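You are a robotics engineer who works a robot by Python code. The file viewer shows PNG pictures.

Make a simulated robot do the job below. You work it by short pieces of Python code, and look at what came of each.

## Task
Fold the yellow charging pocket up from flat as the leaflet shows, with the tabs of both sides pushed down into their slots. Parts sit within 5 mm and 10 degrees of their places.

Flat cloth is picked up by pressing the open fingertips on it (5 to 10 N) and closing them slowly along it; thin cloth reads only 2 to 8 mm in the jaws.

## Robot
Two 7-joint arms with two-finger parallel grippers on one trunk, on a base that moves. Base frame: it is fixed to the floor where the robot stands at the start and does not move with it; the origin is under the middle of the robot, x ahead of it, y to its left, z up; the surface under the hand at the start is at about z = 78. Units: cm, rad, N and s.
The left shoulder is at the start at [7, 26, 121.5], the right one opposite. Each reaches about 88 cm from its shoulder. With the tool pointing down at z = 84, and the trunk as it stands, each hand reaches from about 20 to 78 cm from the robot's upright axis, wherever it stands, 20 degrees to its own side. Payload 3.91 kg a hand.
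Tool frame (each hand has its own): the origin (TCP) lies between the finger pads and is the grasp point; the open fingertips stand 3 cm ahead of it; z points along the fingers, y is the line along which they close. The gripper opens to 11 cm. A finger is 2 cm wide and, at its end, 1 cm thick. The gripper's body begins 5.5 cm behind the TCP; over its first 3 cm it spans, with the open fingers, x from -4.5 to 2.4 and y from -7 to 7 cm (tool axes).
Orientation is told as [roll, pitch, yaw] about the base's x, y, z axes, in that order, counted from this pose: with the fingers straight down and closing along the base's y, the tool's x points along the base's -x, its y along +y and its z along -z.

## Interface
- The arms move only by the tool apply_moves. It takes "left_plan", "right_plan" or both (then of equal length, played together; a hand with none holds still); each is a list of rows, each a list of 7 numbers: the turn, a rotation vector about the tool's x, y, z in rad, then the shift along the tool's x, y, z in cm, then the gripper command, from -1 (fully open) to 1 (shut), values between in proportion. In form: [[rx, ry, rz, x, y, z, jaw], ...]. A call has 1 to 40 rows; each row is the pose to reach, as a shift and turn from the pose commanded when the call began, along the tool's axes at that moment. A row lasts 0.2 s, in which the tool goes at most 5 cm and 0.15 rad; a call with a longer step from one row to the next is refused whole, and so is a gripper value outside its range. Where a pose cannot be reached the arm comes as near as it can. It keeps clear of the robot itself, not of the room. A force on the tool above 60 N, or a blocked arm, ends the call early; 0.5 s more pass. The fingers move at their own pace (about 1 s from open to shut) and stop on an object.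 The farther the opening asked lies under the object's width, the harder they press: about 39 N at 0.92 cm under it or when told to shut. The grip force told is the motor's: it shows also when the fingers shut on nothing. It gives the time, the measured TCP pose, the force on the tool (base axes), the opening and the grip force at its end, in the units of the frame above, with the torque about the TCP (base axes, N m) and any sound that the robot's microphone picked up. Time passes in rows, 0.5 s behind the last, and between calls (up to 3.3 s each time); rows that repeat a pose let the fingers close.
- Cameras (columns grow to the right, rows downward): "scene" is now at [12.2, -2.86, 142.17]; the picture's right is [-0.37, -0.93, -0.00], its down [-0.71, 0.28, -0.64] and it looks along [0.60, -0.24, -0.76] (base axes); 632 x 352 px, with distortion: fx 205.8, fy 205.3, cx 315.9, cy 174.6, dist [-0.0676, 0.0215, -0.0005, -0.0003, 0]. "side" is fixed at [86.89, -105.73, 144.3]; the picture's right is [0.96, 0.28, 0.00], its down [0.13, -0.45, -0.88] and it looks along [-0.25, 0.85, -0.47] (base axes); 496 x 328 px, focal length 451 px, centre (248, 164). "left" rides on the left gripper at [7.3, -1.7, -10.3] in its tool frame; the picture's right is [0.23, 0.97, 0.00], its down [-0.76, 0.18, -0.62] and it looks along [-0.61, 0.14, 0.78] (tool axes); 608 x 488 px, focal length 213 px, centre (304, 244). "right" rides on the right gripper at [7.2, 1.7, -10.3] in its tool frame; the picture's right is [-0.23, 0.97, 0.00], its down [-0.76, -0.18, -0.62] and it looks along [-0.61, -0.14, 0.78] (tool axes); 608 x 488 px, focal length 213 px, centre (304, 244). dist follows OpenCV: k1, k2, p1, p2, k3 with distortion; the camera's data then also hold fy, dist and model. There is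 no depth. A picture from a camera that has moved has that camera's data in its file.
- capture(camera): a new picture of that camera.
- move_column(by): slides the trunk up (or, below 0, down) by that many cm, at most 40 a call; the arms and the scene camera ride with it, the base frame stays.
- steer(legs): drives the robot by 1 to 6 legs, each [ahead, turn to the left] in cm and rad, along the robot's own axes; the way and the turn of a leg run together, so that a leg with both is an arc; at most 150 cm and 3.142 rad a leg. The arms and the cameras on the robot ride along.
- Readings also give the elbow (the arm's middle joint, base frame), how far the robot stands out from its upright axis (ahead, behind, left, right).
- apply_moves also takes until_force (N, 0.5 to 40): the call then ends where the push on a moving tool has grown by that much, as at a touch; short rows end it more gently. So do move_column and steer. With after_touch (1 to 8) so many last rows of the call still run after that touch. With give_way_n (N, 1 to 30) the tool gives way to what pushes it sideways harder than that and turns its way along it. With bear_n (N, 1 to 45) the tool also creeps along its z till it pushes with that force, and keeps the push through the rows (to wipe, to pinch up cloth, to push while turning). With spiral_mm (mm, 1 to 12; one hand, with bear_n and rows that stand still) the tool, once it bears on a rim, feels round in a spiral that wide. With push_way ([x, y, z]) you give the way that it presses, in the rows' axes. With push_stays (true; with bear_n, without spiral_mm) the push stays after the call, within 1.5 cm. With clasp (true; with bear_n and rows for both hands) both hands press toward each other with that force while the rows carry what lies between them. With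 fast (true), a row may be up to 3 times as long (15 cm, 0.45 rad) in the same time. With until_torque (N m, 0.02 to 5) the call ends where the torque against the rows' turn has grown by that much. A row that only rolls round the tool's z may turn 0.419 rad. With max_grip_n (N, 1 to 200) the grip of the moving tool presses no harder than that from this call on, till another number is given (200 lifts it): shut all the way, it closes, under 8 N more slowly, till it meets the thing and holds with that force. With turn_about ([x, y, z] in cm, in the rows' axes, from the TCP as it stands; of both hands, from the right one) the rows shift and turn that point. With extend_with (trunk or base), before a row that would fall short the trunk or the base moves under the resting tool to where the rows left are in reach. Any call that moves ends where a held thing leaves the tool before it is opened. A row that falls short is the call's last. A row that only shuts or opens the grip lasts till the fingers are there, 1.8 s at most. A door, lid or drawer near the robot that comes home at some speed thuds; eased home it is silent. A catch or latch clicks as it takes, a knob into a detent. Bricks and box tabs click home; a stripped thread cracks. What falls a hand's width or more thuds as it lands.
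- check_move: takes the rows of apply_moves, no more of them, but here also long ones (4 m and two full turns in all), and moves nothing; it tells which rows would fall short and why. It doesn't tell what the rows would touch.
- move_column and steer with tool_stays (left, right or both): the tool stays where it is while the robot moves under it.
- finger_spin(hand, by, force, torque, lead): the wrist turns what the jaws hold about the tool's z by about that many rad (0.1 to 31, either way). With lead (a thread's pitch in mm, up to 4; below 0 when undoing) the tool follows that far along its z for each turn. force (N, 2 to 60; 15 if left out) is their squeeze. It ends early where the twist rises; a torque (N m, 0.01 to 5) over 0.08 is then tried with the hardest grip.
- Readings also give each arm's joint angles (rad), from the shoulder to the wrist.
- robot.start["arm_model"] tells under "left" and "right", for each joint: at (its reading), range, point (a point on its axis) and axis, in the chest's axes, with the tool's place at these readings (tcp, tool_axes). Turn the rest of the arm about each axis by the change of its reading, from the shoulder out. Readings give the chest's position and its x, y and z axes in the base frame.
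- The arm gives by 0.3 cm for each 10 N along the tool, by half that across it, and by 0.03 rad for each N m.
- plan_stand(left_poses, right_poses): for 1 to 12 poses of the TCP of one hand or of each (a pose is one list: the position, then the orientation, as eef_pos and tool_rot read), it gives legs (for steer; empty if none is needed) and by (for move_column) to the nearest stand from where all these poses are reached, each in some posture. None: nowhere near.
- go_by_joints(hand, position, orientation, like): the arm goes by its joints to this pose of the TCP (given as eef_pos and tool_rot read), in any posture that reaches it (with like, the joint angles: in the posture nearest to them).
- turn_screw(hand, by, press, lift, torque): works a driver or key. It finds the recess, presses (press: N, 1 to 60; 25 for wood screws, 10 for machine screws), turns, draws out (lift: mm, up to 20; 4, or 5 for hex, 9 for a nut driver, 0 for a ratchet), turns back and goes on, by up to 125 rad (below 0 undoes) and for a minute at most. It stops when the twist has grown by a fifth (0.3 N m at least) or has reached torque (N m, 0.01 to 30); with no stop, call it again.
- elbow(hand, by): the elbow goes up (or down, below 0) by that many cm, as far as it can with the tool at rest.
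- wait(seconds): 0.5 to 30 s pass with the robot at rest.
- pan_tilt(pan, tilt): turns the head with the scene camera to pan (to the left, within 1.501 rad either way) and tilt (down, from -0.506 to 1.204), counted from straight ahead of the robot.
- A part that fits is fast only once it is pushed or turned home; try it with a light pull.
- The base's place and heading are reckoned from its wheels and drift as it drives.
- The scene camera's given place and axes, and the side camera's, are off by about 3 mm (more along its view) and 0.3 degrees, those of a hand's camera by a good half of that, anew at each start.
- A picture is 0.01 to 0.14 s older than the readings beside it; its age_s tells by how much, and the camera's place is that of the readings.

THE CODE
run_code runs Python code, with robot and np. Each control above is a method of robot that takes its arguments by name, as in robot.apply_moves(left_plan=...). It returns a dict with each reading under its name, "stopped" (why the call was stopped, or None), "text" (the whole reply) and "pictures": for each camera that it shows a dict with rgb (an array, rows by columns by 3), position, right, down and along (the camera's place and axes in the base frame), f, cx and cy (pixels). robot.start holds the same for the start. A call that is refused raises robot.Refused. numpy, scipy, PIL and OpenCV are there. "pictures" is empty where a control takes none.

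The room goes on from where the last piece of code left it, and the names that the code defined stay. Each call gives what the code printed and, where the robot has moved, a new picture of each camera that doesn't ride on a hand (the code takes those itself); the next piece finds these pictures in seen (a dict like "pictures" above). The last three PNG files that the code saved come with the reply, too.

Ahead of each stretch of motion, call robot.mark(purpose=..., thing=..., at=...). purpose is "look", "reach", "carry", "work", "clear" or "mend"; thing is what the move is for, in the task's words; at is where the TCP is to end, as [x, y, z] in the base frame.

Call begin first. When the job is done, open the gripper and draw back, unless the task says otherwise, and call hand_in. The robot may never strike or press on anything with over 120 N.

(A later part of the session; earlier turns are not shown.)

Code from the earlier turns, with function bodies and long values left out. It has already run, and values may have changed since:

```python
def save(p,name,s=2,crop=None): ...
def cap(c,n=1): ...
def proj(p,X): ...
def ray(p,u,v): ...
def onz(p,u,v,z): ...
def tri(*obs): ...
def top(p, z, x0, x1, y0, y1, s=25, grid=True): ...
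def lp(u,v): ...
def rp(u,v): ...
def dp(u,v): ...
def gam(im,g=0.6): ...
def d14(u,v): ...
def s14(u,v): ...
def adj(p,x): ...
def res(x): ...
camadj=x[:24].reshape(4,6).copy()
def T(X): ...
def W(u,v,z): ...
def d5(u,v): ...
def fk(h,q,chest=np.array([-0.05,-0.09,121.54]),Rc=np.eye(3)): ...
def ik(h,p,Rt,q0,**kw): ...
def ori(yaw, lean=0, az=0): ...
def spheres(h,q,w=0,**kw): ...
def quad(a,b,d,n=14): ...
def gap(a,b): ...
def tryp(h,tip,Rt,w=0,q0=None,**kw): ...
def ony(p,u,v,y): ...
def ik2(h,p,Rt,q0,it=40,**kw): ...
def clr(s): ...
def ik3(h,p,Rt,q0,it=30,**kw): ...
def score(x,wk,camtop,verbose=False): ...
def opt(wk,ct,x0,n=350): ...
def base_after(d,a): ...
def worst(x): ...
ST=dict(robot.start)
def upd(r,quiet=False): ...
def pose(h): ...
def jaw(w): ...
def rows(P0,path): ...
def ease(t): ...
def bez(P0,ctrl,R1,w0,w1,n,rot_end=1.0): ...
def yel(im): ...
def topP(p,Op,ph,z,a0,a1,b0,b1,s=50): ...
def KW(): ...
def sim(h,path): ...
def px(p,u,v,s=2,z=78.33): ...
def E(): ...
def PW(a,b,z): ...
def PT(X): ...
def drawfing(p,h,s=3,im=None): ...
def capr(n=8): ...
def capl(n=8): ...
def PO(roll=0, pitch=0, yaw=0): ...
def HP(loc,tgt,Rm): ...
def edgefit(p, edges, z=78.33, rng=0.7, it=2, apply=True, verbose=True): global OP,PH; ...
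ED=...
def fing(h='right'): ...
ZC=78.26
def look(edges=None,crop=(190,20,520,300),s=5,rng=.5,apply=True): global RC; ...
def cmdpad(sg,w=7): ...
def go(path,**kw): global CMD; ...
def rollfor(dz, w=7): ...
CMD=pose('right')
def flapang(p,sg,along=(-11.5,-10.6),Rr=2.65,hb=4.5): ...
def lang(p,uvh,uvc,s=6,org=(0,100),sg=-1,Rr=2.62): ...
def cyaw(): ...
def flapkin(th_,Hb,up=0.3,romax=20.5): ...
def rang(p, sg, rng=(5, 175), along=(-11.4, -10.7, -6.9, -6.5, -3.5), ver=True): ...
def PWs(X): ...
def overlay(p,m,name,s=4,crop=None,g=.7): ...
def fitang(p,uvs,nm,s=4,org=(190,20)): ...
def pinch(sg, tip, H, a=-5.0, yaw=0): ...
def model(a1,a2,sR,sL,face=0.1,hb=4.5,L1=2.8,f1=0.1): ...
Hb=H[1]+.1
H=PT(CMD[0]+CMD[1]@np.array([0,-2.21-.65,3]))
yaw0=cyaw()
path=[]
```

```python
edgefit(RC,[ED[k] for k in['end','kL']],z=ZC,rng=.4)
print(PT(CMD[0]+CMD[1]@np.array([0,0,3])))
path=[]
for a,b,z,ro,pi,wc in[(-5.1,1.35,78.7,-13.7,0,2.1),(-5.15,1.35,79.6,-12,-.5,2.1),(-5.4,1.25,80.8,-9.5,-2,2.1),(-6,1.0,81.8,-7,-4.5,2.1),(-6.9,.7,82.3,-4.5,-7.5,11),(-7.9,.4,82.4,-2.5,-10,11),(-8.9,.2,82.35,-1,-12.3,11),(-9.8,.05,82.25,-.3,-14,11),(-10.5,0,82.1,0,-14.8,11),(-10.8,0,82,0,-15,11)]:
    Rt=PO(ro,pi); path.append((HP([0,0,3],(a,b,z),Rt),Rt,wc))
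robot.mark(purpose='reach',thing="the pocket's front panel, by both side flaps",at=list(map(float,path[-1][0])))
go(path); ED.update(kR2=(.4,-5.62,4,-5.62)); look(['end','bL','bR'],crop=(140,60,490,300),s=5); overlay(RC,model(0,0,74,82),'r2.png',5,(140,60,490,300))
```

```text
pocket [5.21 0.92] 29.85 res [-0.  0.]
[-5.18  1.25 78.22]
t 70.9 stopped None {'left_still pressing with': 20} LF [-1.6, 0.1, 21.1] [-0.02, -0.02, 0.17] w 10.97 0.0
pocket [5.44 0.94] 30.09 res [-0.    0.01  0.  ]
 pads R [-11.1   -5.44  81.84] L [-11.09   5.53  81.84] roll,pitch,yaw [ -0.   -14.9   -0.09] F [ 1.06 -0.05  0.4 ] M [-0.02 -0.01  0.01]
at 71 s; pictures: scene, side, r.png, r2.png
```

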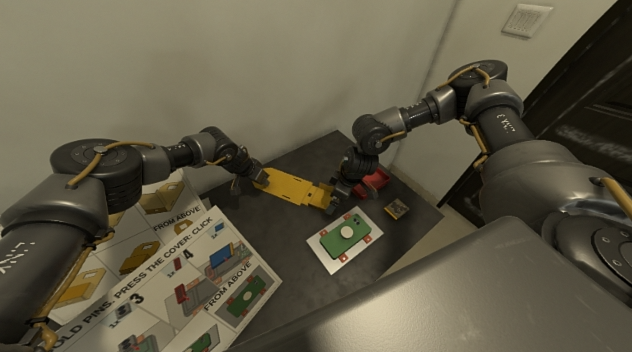

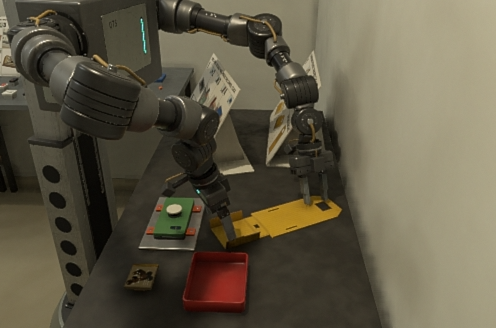

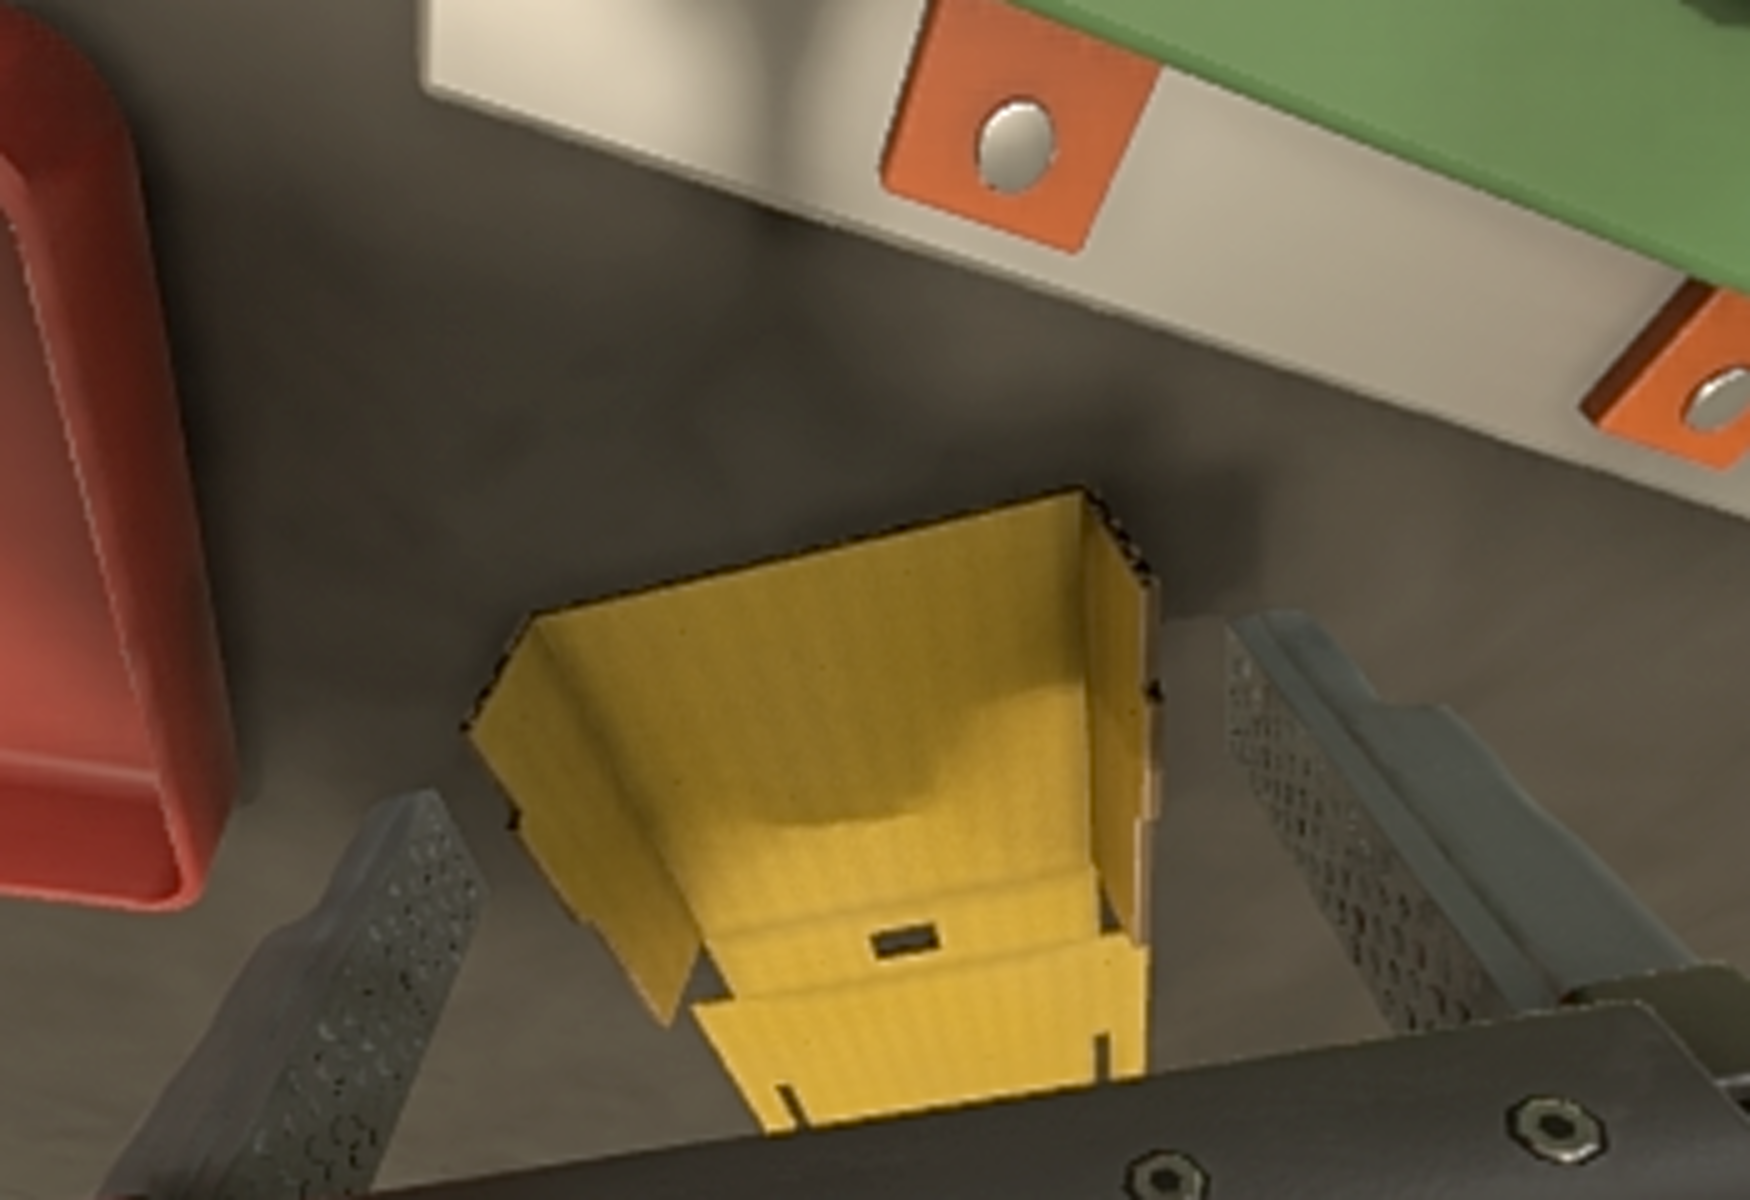

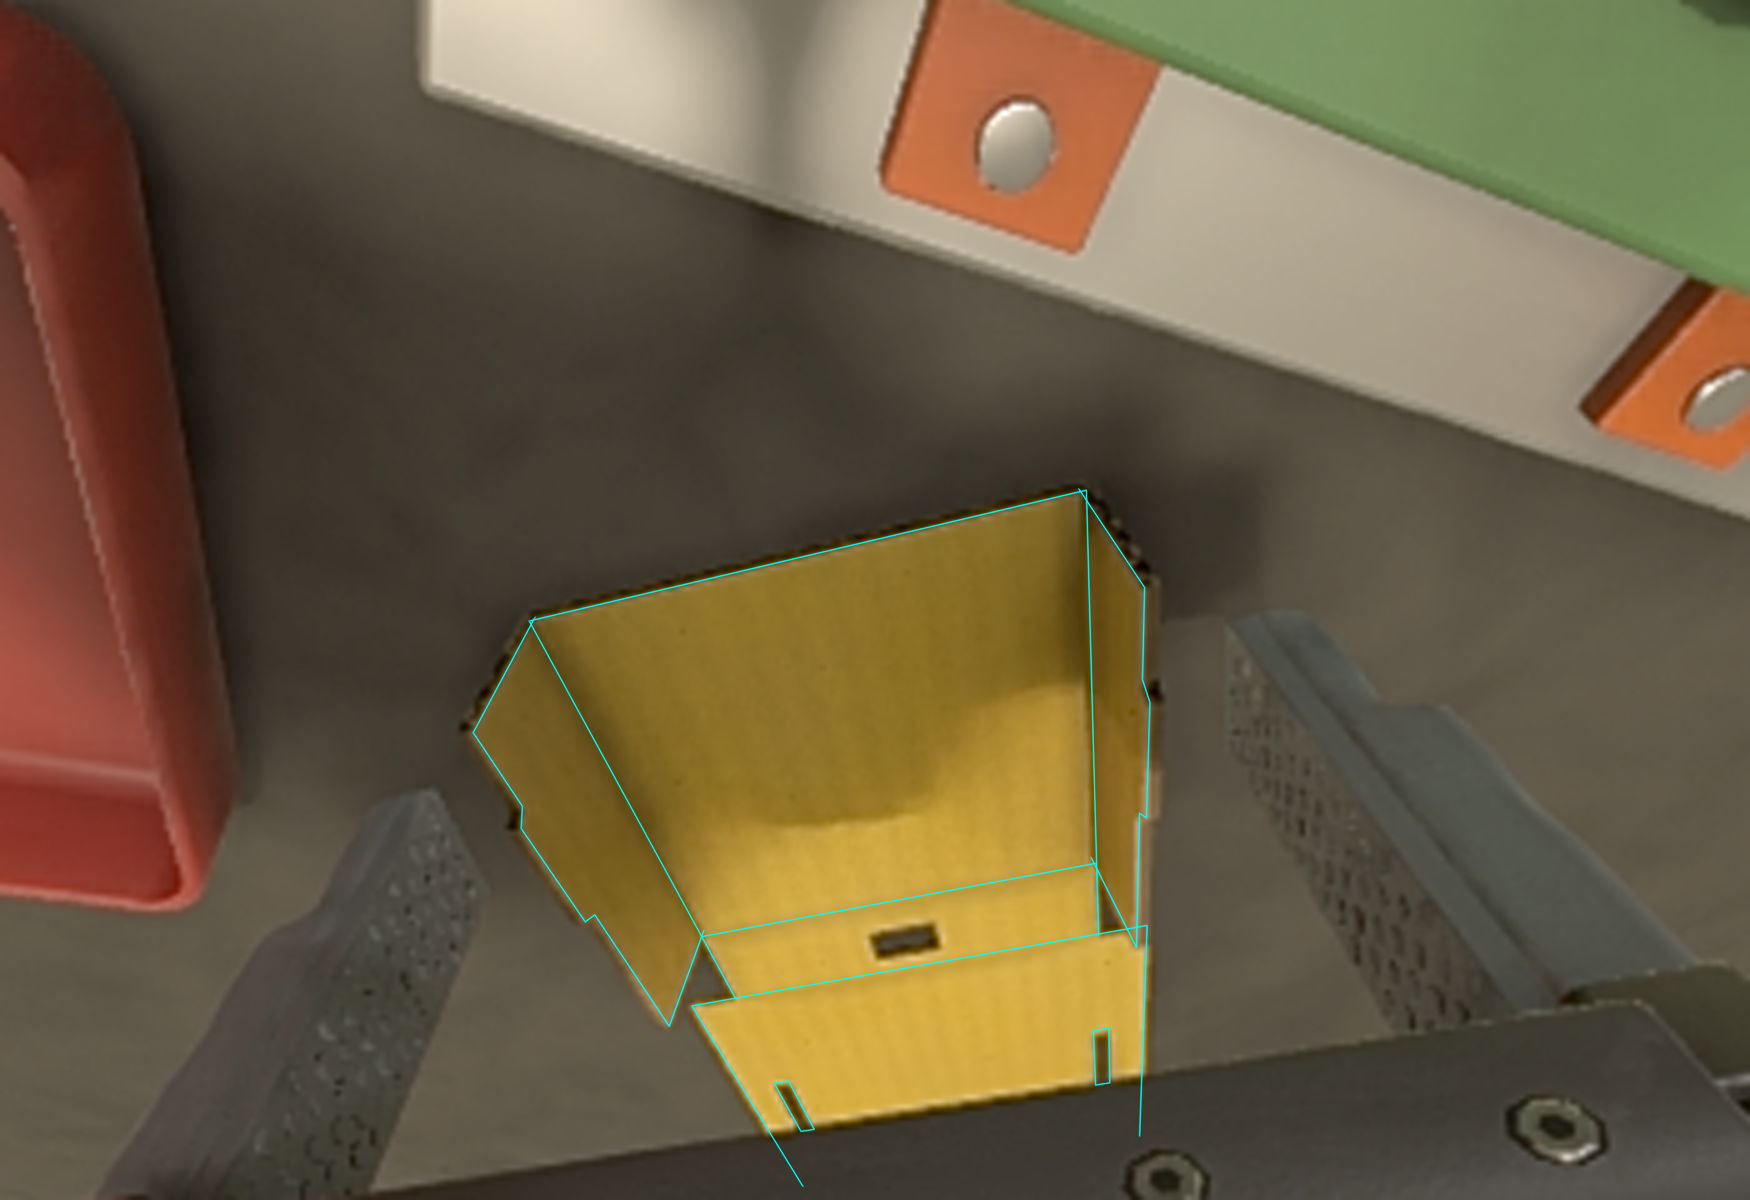

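```python
print(PT(CMD[0]+CMD[1]@np.array([0,0,3])),cyaw())
Rt=PO(0,-15)
path=[(HP([.95,0,3],(a,b,z),Rt),Rt,11) for a,b,z in[(-11.9,-.1,81.4),(-11.75,-.15,80.8),(-11.55,-.15,80.1),(-11.35,-.12,79.4),(-11.15,-.05,78.8),(-11.05,0,78.45),(-11,0,78.28),(-11,0,78.18),(-11,0,78.1),(-11,0,78.02),(-11,0,77.94),(-11,0,77.86)]]
robot.mark(purpose='reach',thing="the pocket's front panel, by both side flaps",at=list(map(float,path[-3][0])))
go(path,until_force=3.5); look(['end','bL','bR'],crop=(140,60,490,300),s=5); print(PT(pose('right')[0]+pose('right')[1]@np.array([.95,0,3])))
```

```text
[-11.01   0.15  82.  ] -0.24311784647356738
t 73.9 stopped stopped in row 11 (right hand): the force on the tool changed by as much as was asked; the commanded pose now lies on the row's line, as far along as the tool got {'left_still pressing with': 20, 'stopped in row 11 (right hand)': "the force on the tool changed by as much as was asked; the commanded pose now lies on the row's line, as far along as the tool got"} LF [-2.9, 0.0, 21.2] [-0.01, -0.01, 0.09] w 10.97 0.0
pocket [5.29 0.87] 29.98 res [-0.   -0.01 -0.01]
 pads R [-9.91 -5.53 78.3 ] L [-9.93  5.44 78.29] roll,pitch,yaw [  0.06 -15.07   0.09] F [-0.57 -0.01 -0.7 ] M [-0.01  0.01  0.01]
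[-10.84  -0.04  78.05]
at 74 s; pictures: scene, side, r.png
```

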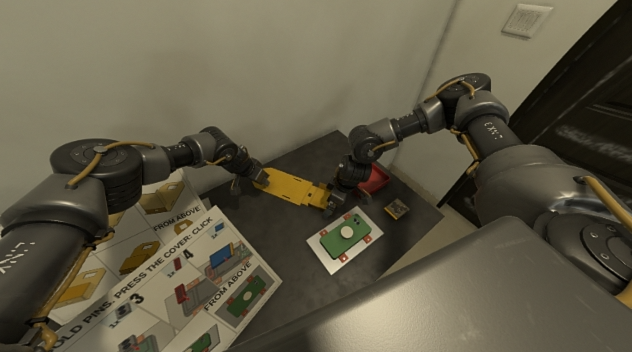

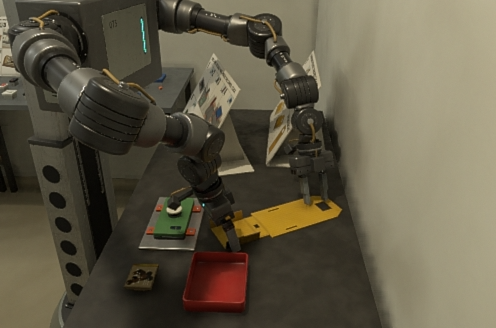

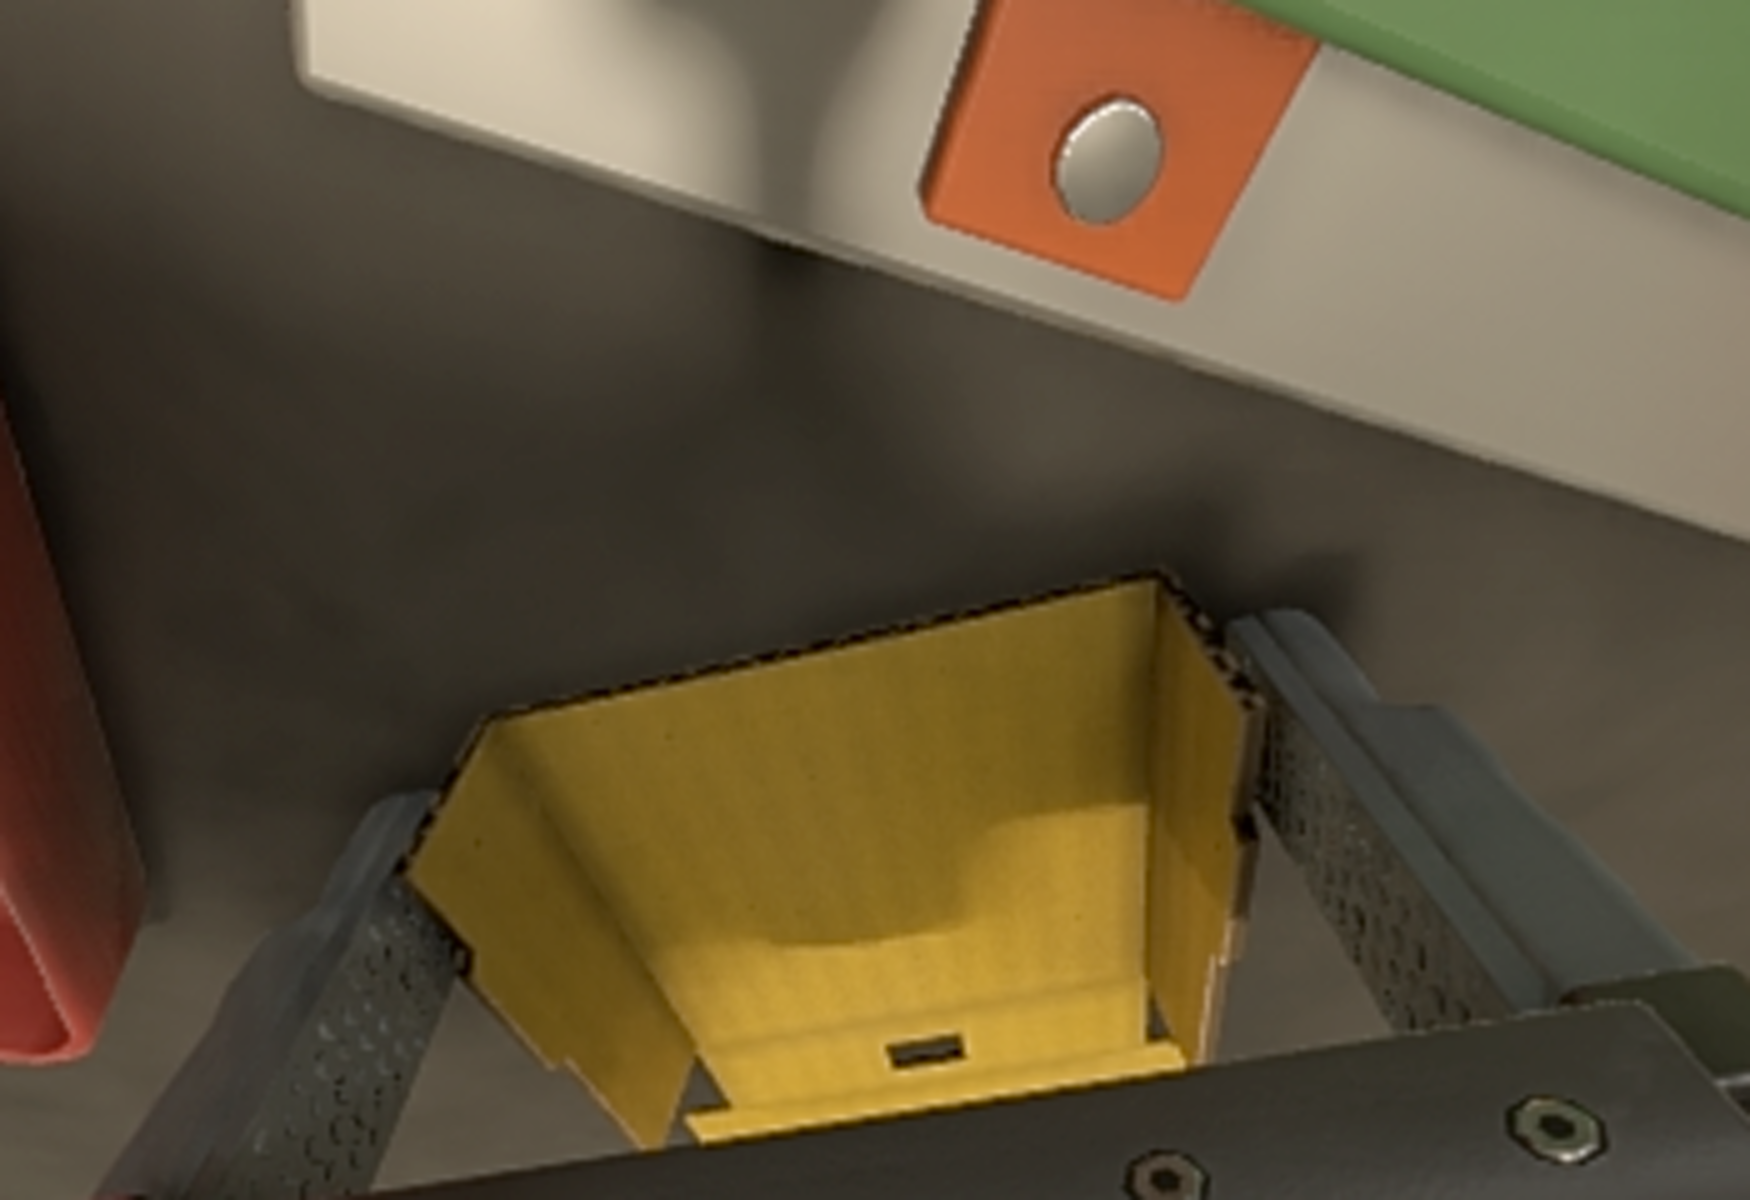

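```python
C=PT(CMD[0]+CMD[1]@np.array([.95,0,3])); Rt=CMD[1]
path=[(HP([.95,0,3],(C[0],C[1]+db,C[2]),Rt),Rt,8.75) for db in(.12,.12)]
robot.mark(purpose='reach',thing="the pocket's front panel, by both side flaps",at=list(map(float,path[-1][0])))
go(path,max_grip_n=9); look(['end','bL','bR'],crop=(140,60,490,300),s=5); overlay(RC,model(0,0,90,90),'r2.png',5,(140,60,490,300))
```

```text
t 75.4 stopped None {'left_still pressing with': 20} LF [-1.5, -0.4, 21.0] [-0.02, -0.01, 0.2] w 9.22 1.0
pocket [5.39 0.91] 30.11 res [-0. -0.  0.]
 pads R [-10.03  -4.4   78.41] L [-10.03   4.82  78.37] roll,pitch,yaw [  0.29 -14.78   0.07] F [-0.29  0.28 -0.5 ] M [0.02 0.01 0.08]
at 75 s; pictures: scene, side, r.png, r2.png
```

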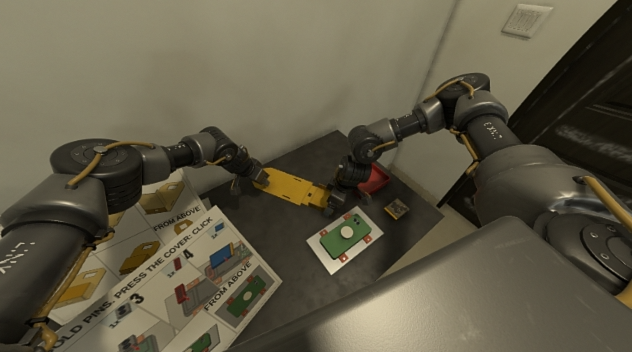

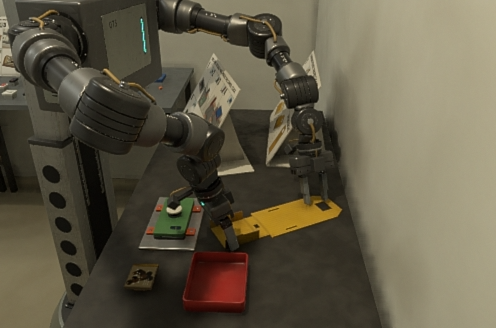

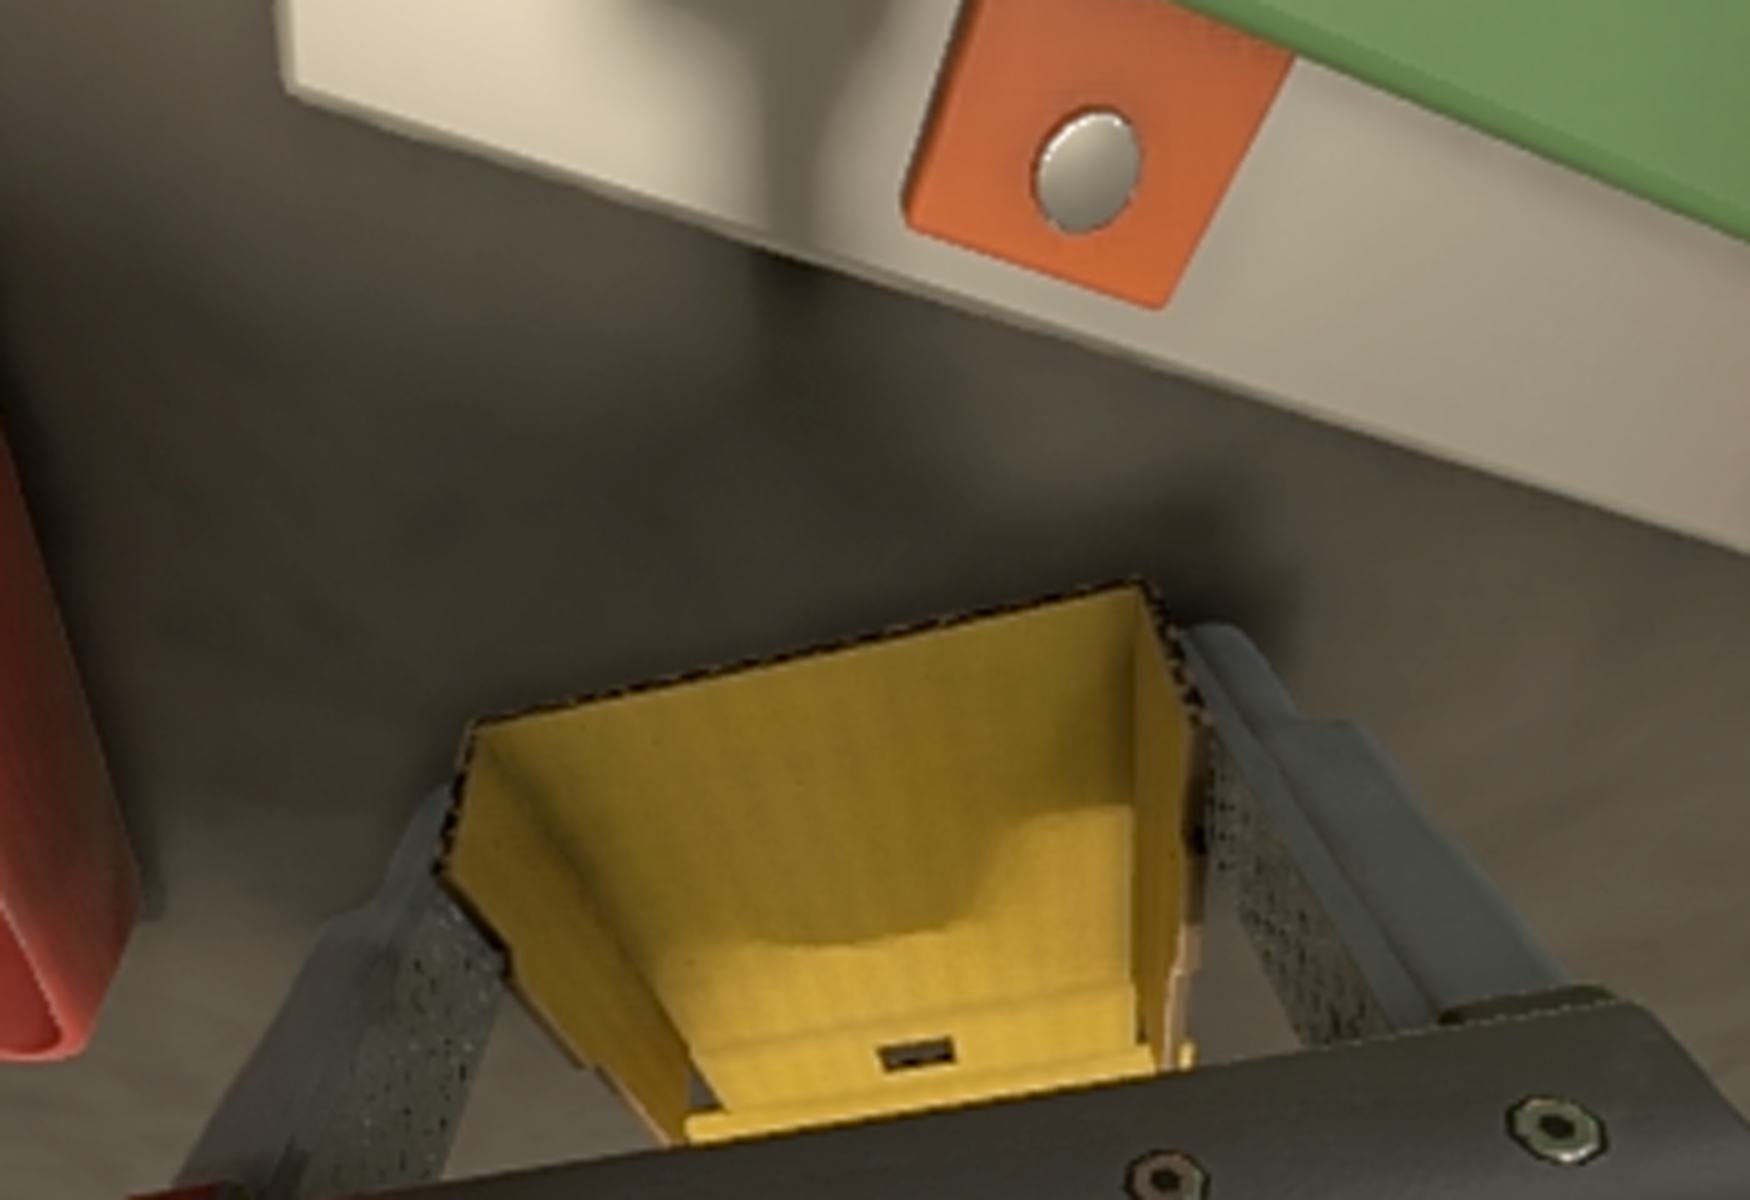

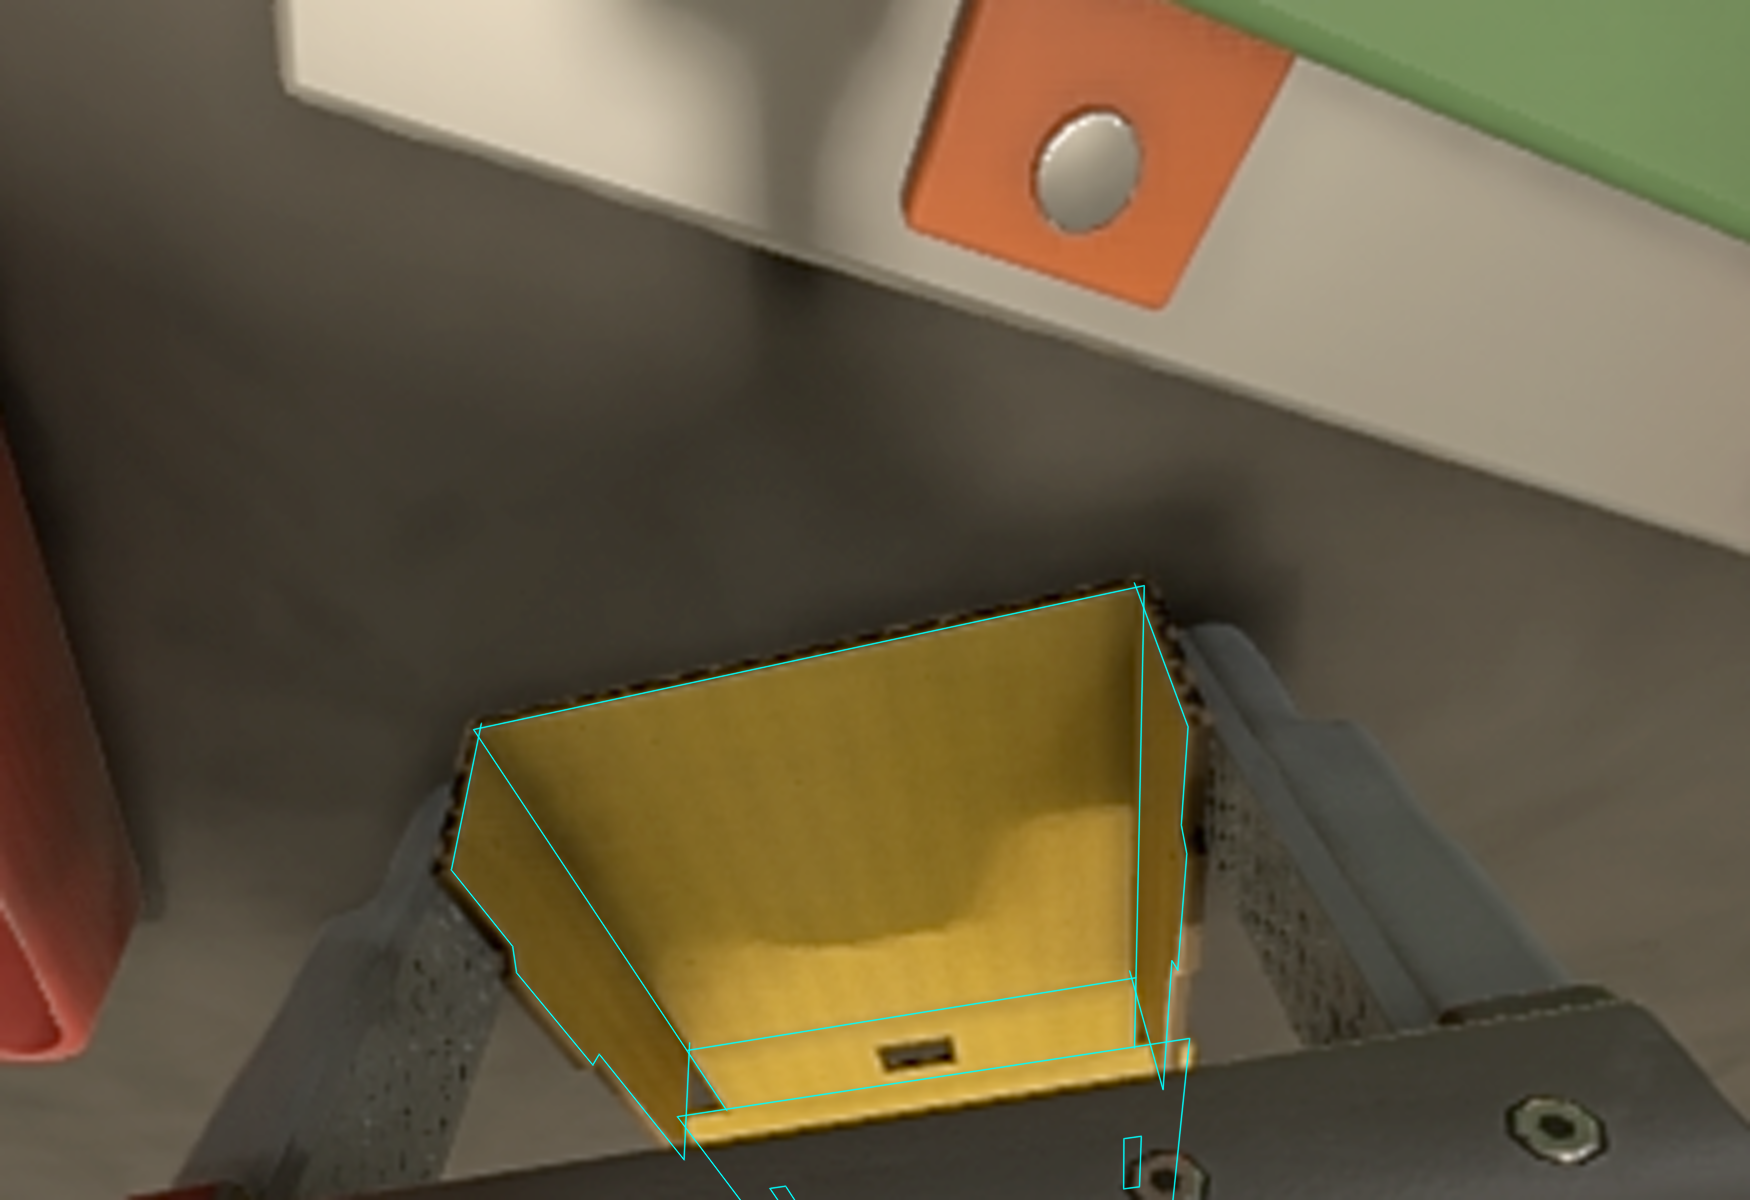

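```python
C=PT(CMD[0]+CMD[1]@np.array([.95,0,3])); Rt=CMD[1]; print(C)
path=[(HP([.95,0,3],(C[0],C[1]-.08,C[2]-.1),Rt),Rt,8.75)]
robot.mark(purpose='reach',thing="the pocket's front panel, by both side flaps",at=list(map(float,path[-1][0])))
go(path); look(['end','bL','bR'],crop=(140,60,490,300),s=5); overlay(RC,model(0,0,90,90),'r.png',5,(140,60,490,300))
```

```text
[-10.95   0.12  78.05]
t 75.9 stopped None {'left_still pressing with': 20} LF [-1.1, 0.5, 20.3] [-0.03, 0.0, 0.16] w 9.12 6.2
pocket [5.31 0.85] 30.18 res [ 0.   -0.03 -0.03]
 pads R [-9.92 -4.4  78.39] L [-9.92  4.72 78.37] roll,pitch,yaw [  0.11 -14.95  -0.01] F [0.08 2.97 2.6 ] M [-0.07 -0.    0.1 ]
at 76 s; pictures: scene, side, r.png
```

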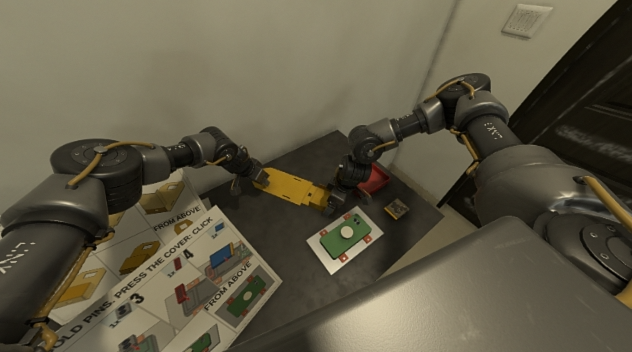

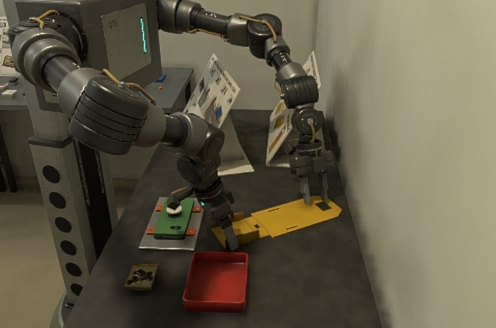

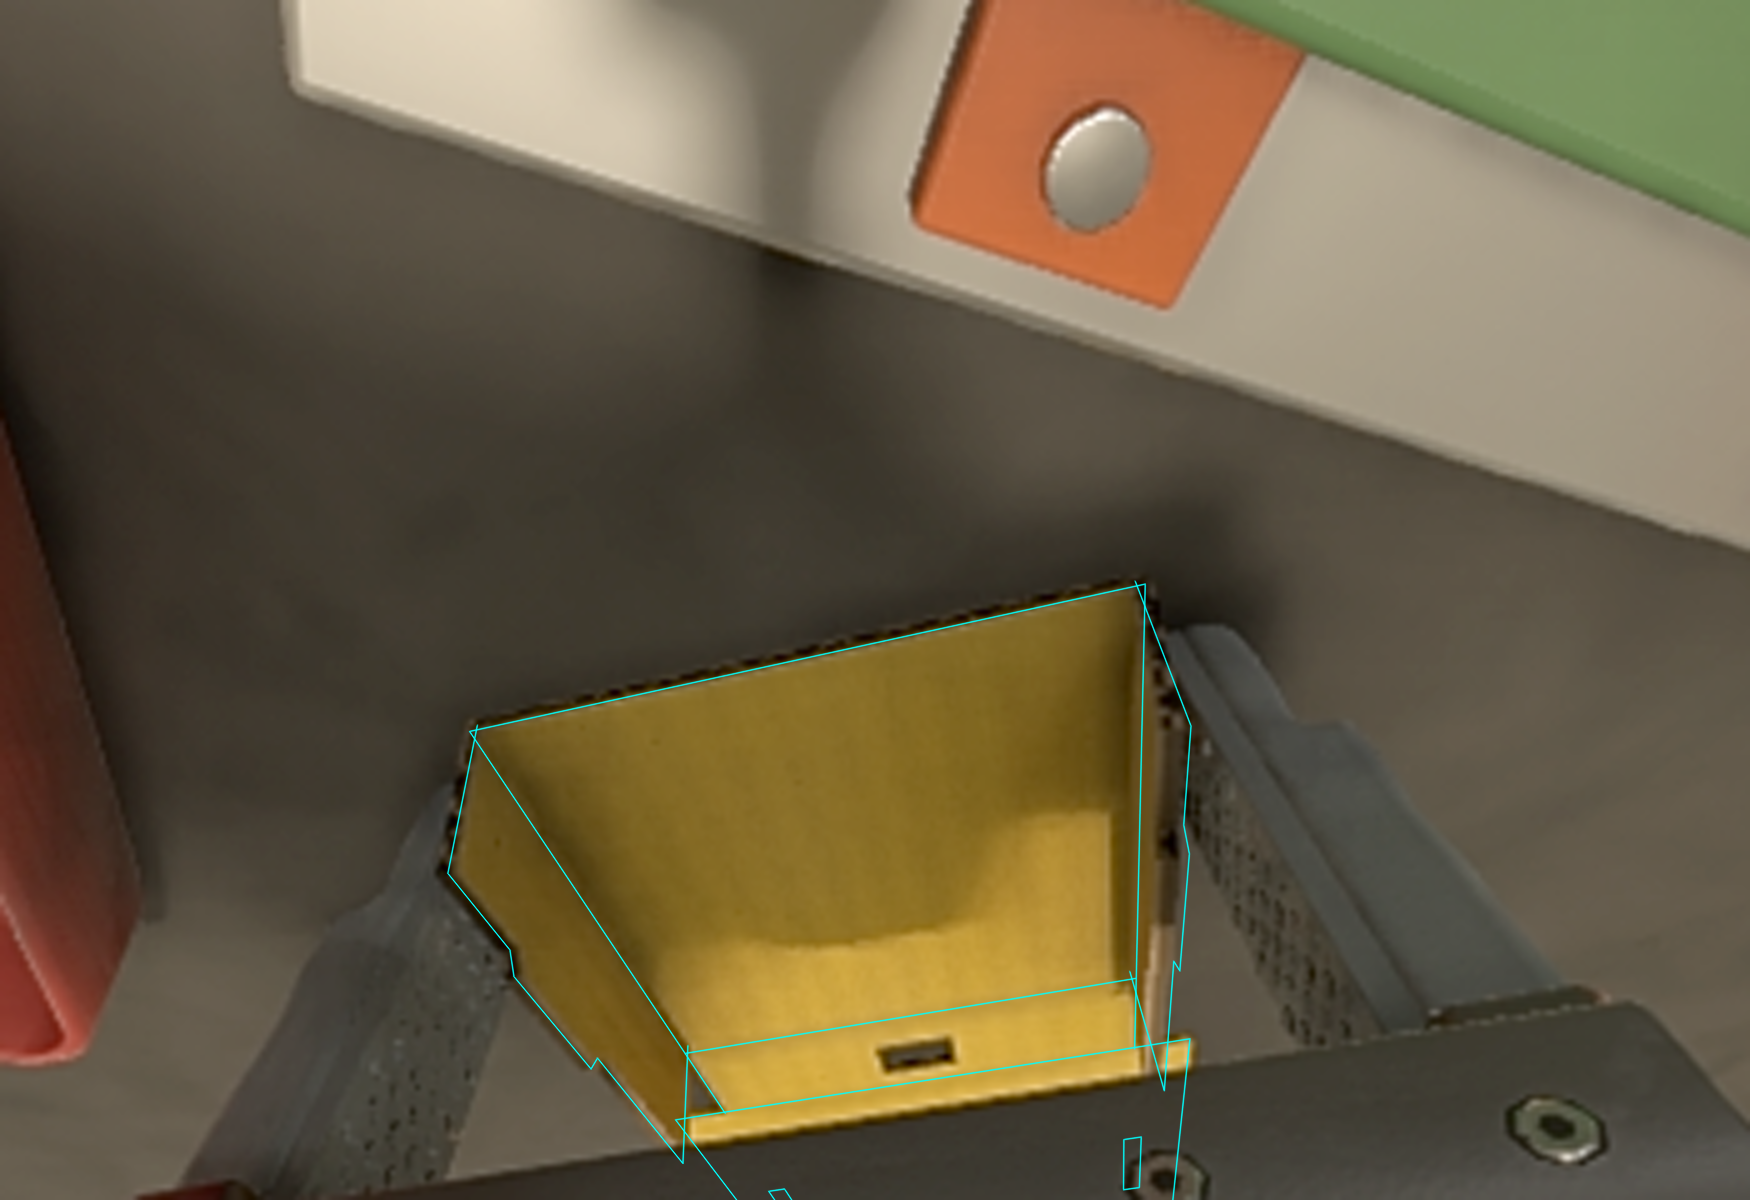

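```python
def chk(path):
    sl=spheres('left',np.array(ST['left_joint angles']),ST['left_width'],**KW()); b=sim('right',path)
    print('err %.2f'%max(x[1] for x in b),'clr',np.min([clr(x[2]) for x in b],0),'gap',np.array([gap(x[2],sl) for x in b]),'low %.1f'%min((x[2][32:40,2]-x[2][32:40,3]).min() for x in b))
    t=robot.check_move(right_plan=rows(CMD,path))['text']; print(t); return 'every row is in reach' in t
C=PT(CMD[0]+CMD[1]@np.array([.95,0,3])); yaw0=cyaw(); print(C,yaw0)
R_c=0.1-C[0]; n=18; path=[]
for i in range(1,n+1):
    t=ease(i/n); be=np.radians(97*t); rr=R_c-.13*min(1,t*4); Rt=PO(0,-15+35*t,yaw0)
    path.append((HP([.95,0,3],(0.1-rr*np.cos(be),C[1]+.05,78.1+rr*np.sin(be)),Rt),Rt,8.75))
if chk(path):
    robot.mark(purpose='work',thing="fold the pocket's bottom up",at=list(map(float,path[-1][0])))
    go(path); look(None); LC=capl(); SCN=cap('scene',8); DC=adj(cap('side',8),camadj[2])
    m=model(85,15,90,90); overlay(RC,m,'r.png',3); overlay(LC,m,'l.png',4,(0,80,300,400)); overlay(DC,m,'d.png',8,(180,150,340,270))
```

```text
[-10.85   0.06  77.95] -0.12057928580239764
err 0.01 clr [19.39  8.95] gap [18.76 18.59 18.31 17.91 17.36 16.69 15.91 15.01 14.   12.93 11.83 10.38  8.75  7.26  5.95  4.88  4.13  3.86] low 85.9
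every row is in reach
t 80.0 stopped None {'left_still pressing with': 20} LF [-0.6, 2.7, 19.8] [0.0, -0.01, -0.07] w 9.12 6.4
 pads R [ 2.19 -4.43 88.49] L [ 2.21  4.69 88.53] roll,pitch,yaw [-0.29 20.34 -0.06] F [-1.33 -0.81 -0.4 ] M [ 0.18  0.05 -0.03]
at 80 s; pictures: scene, side, r.png, l.png, d.png
```

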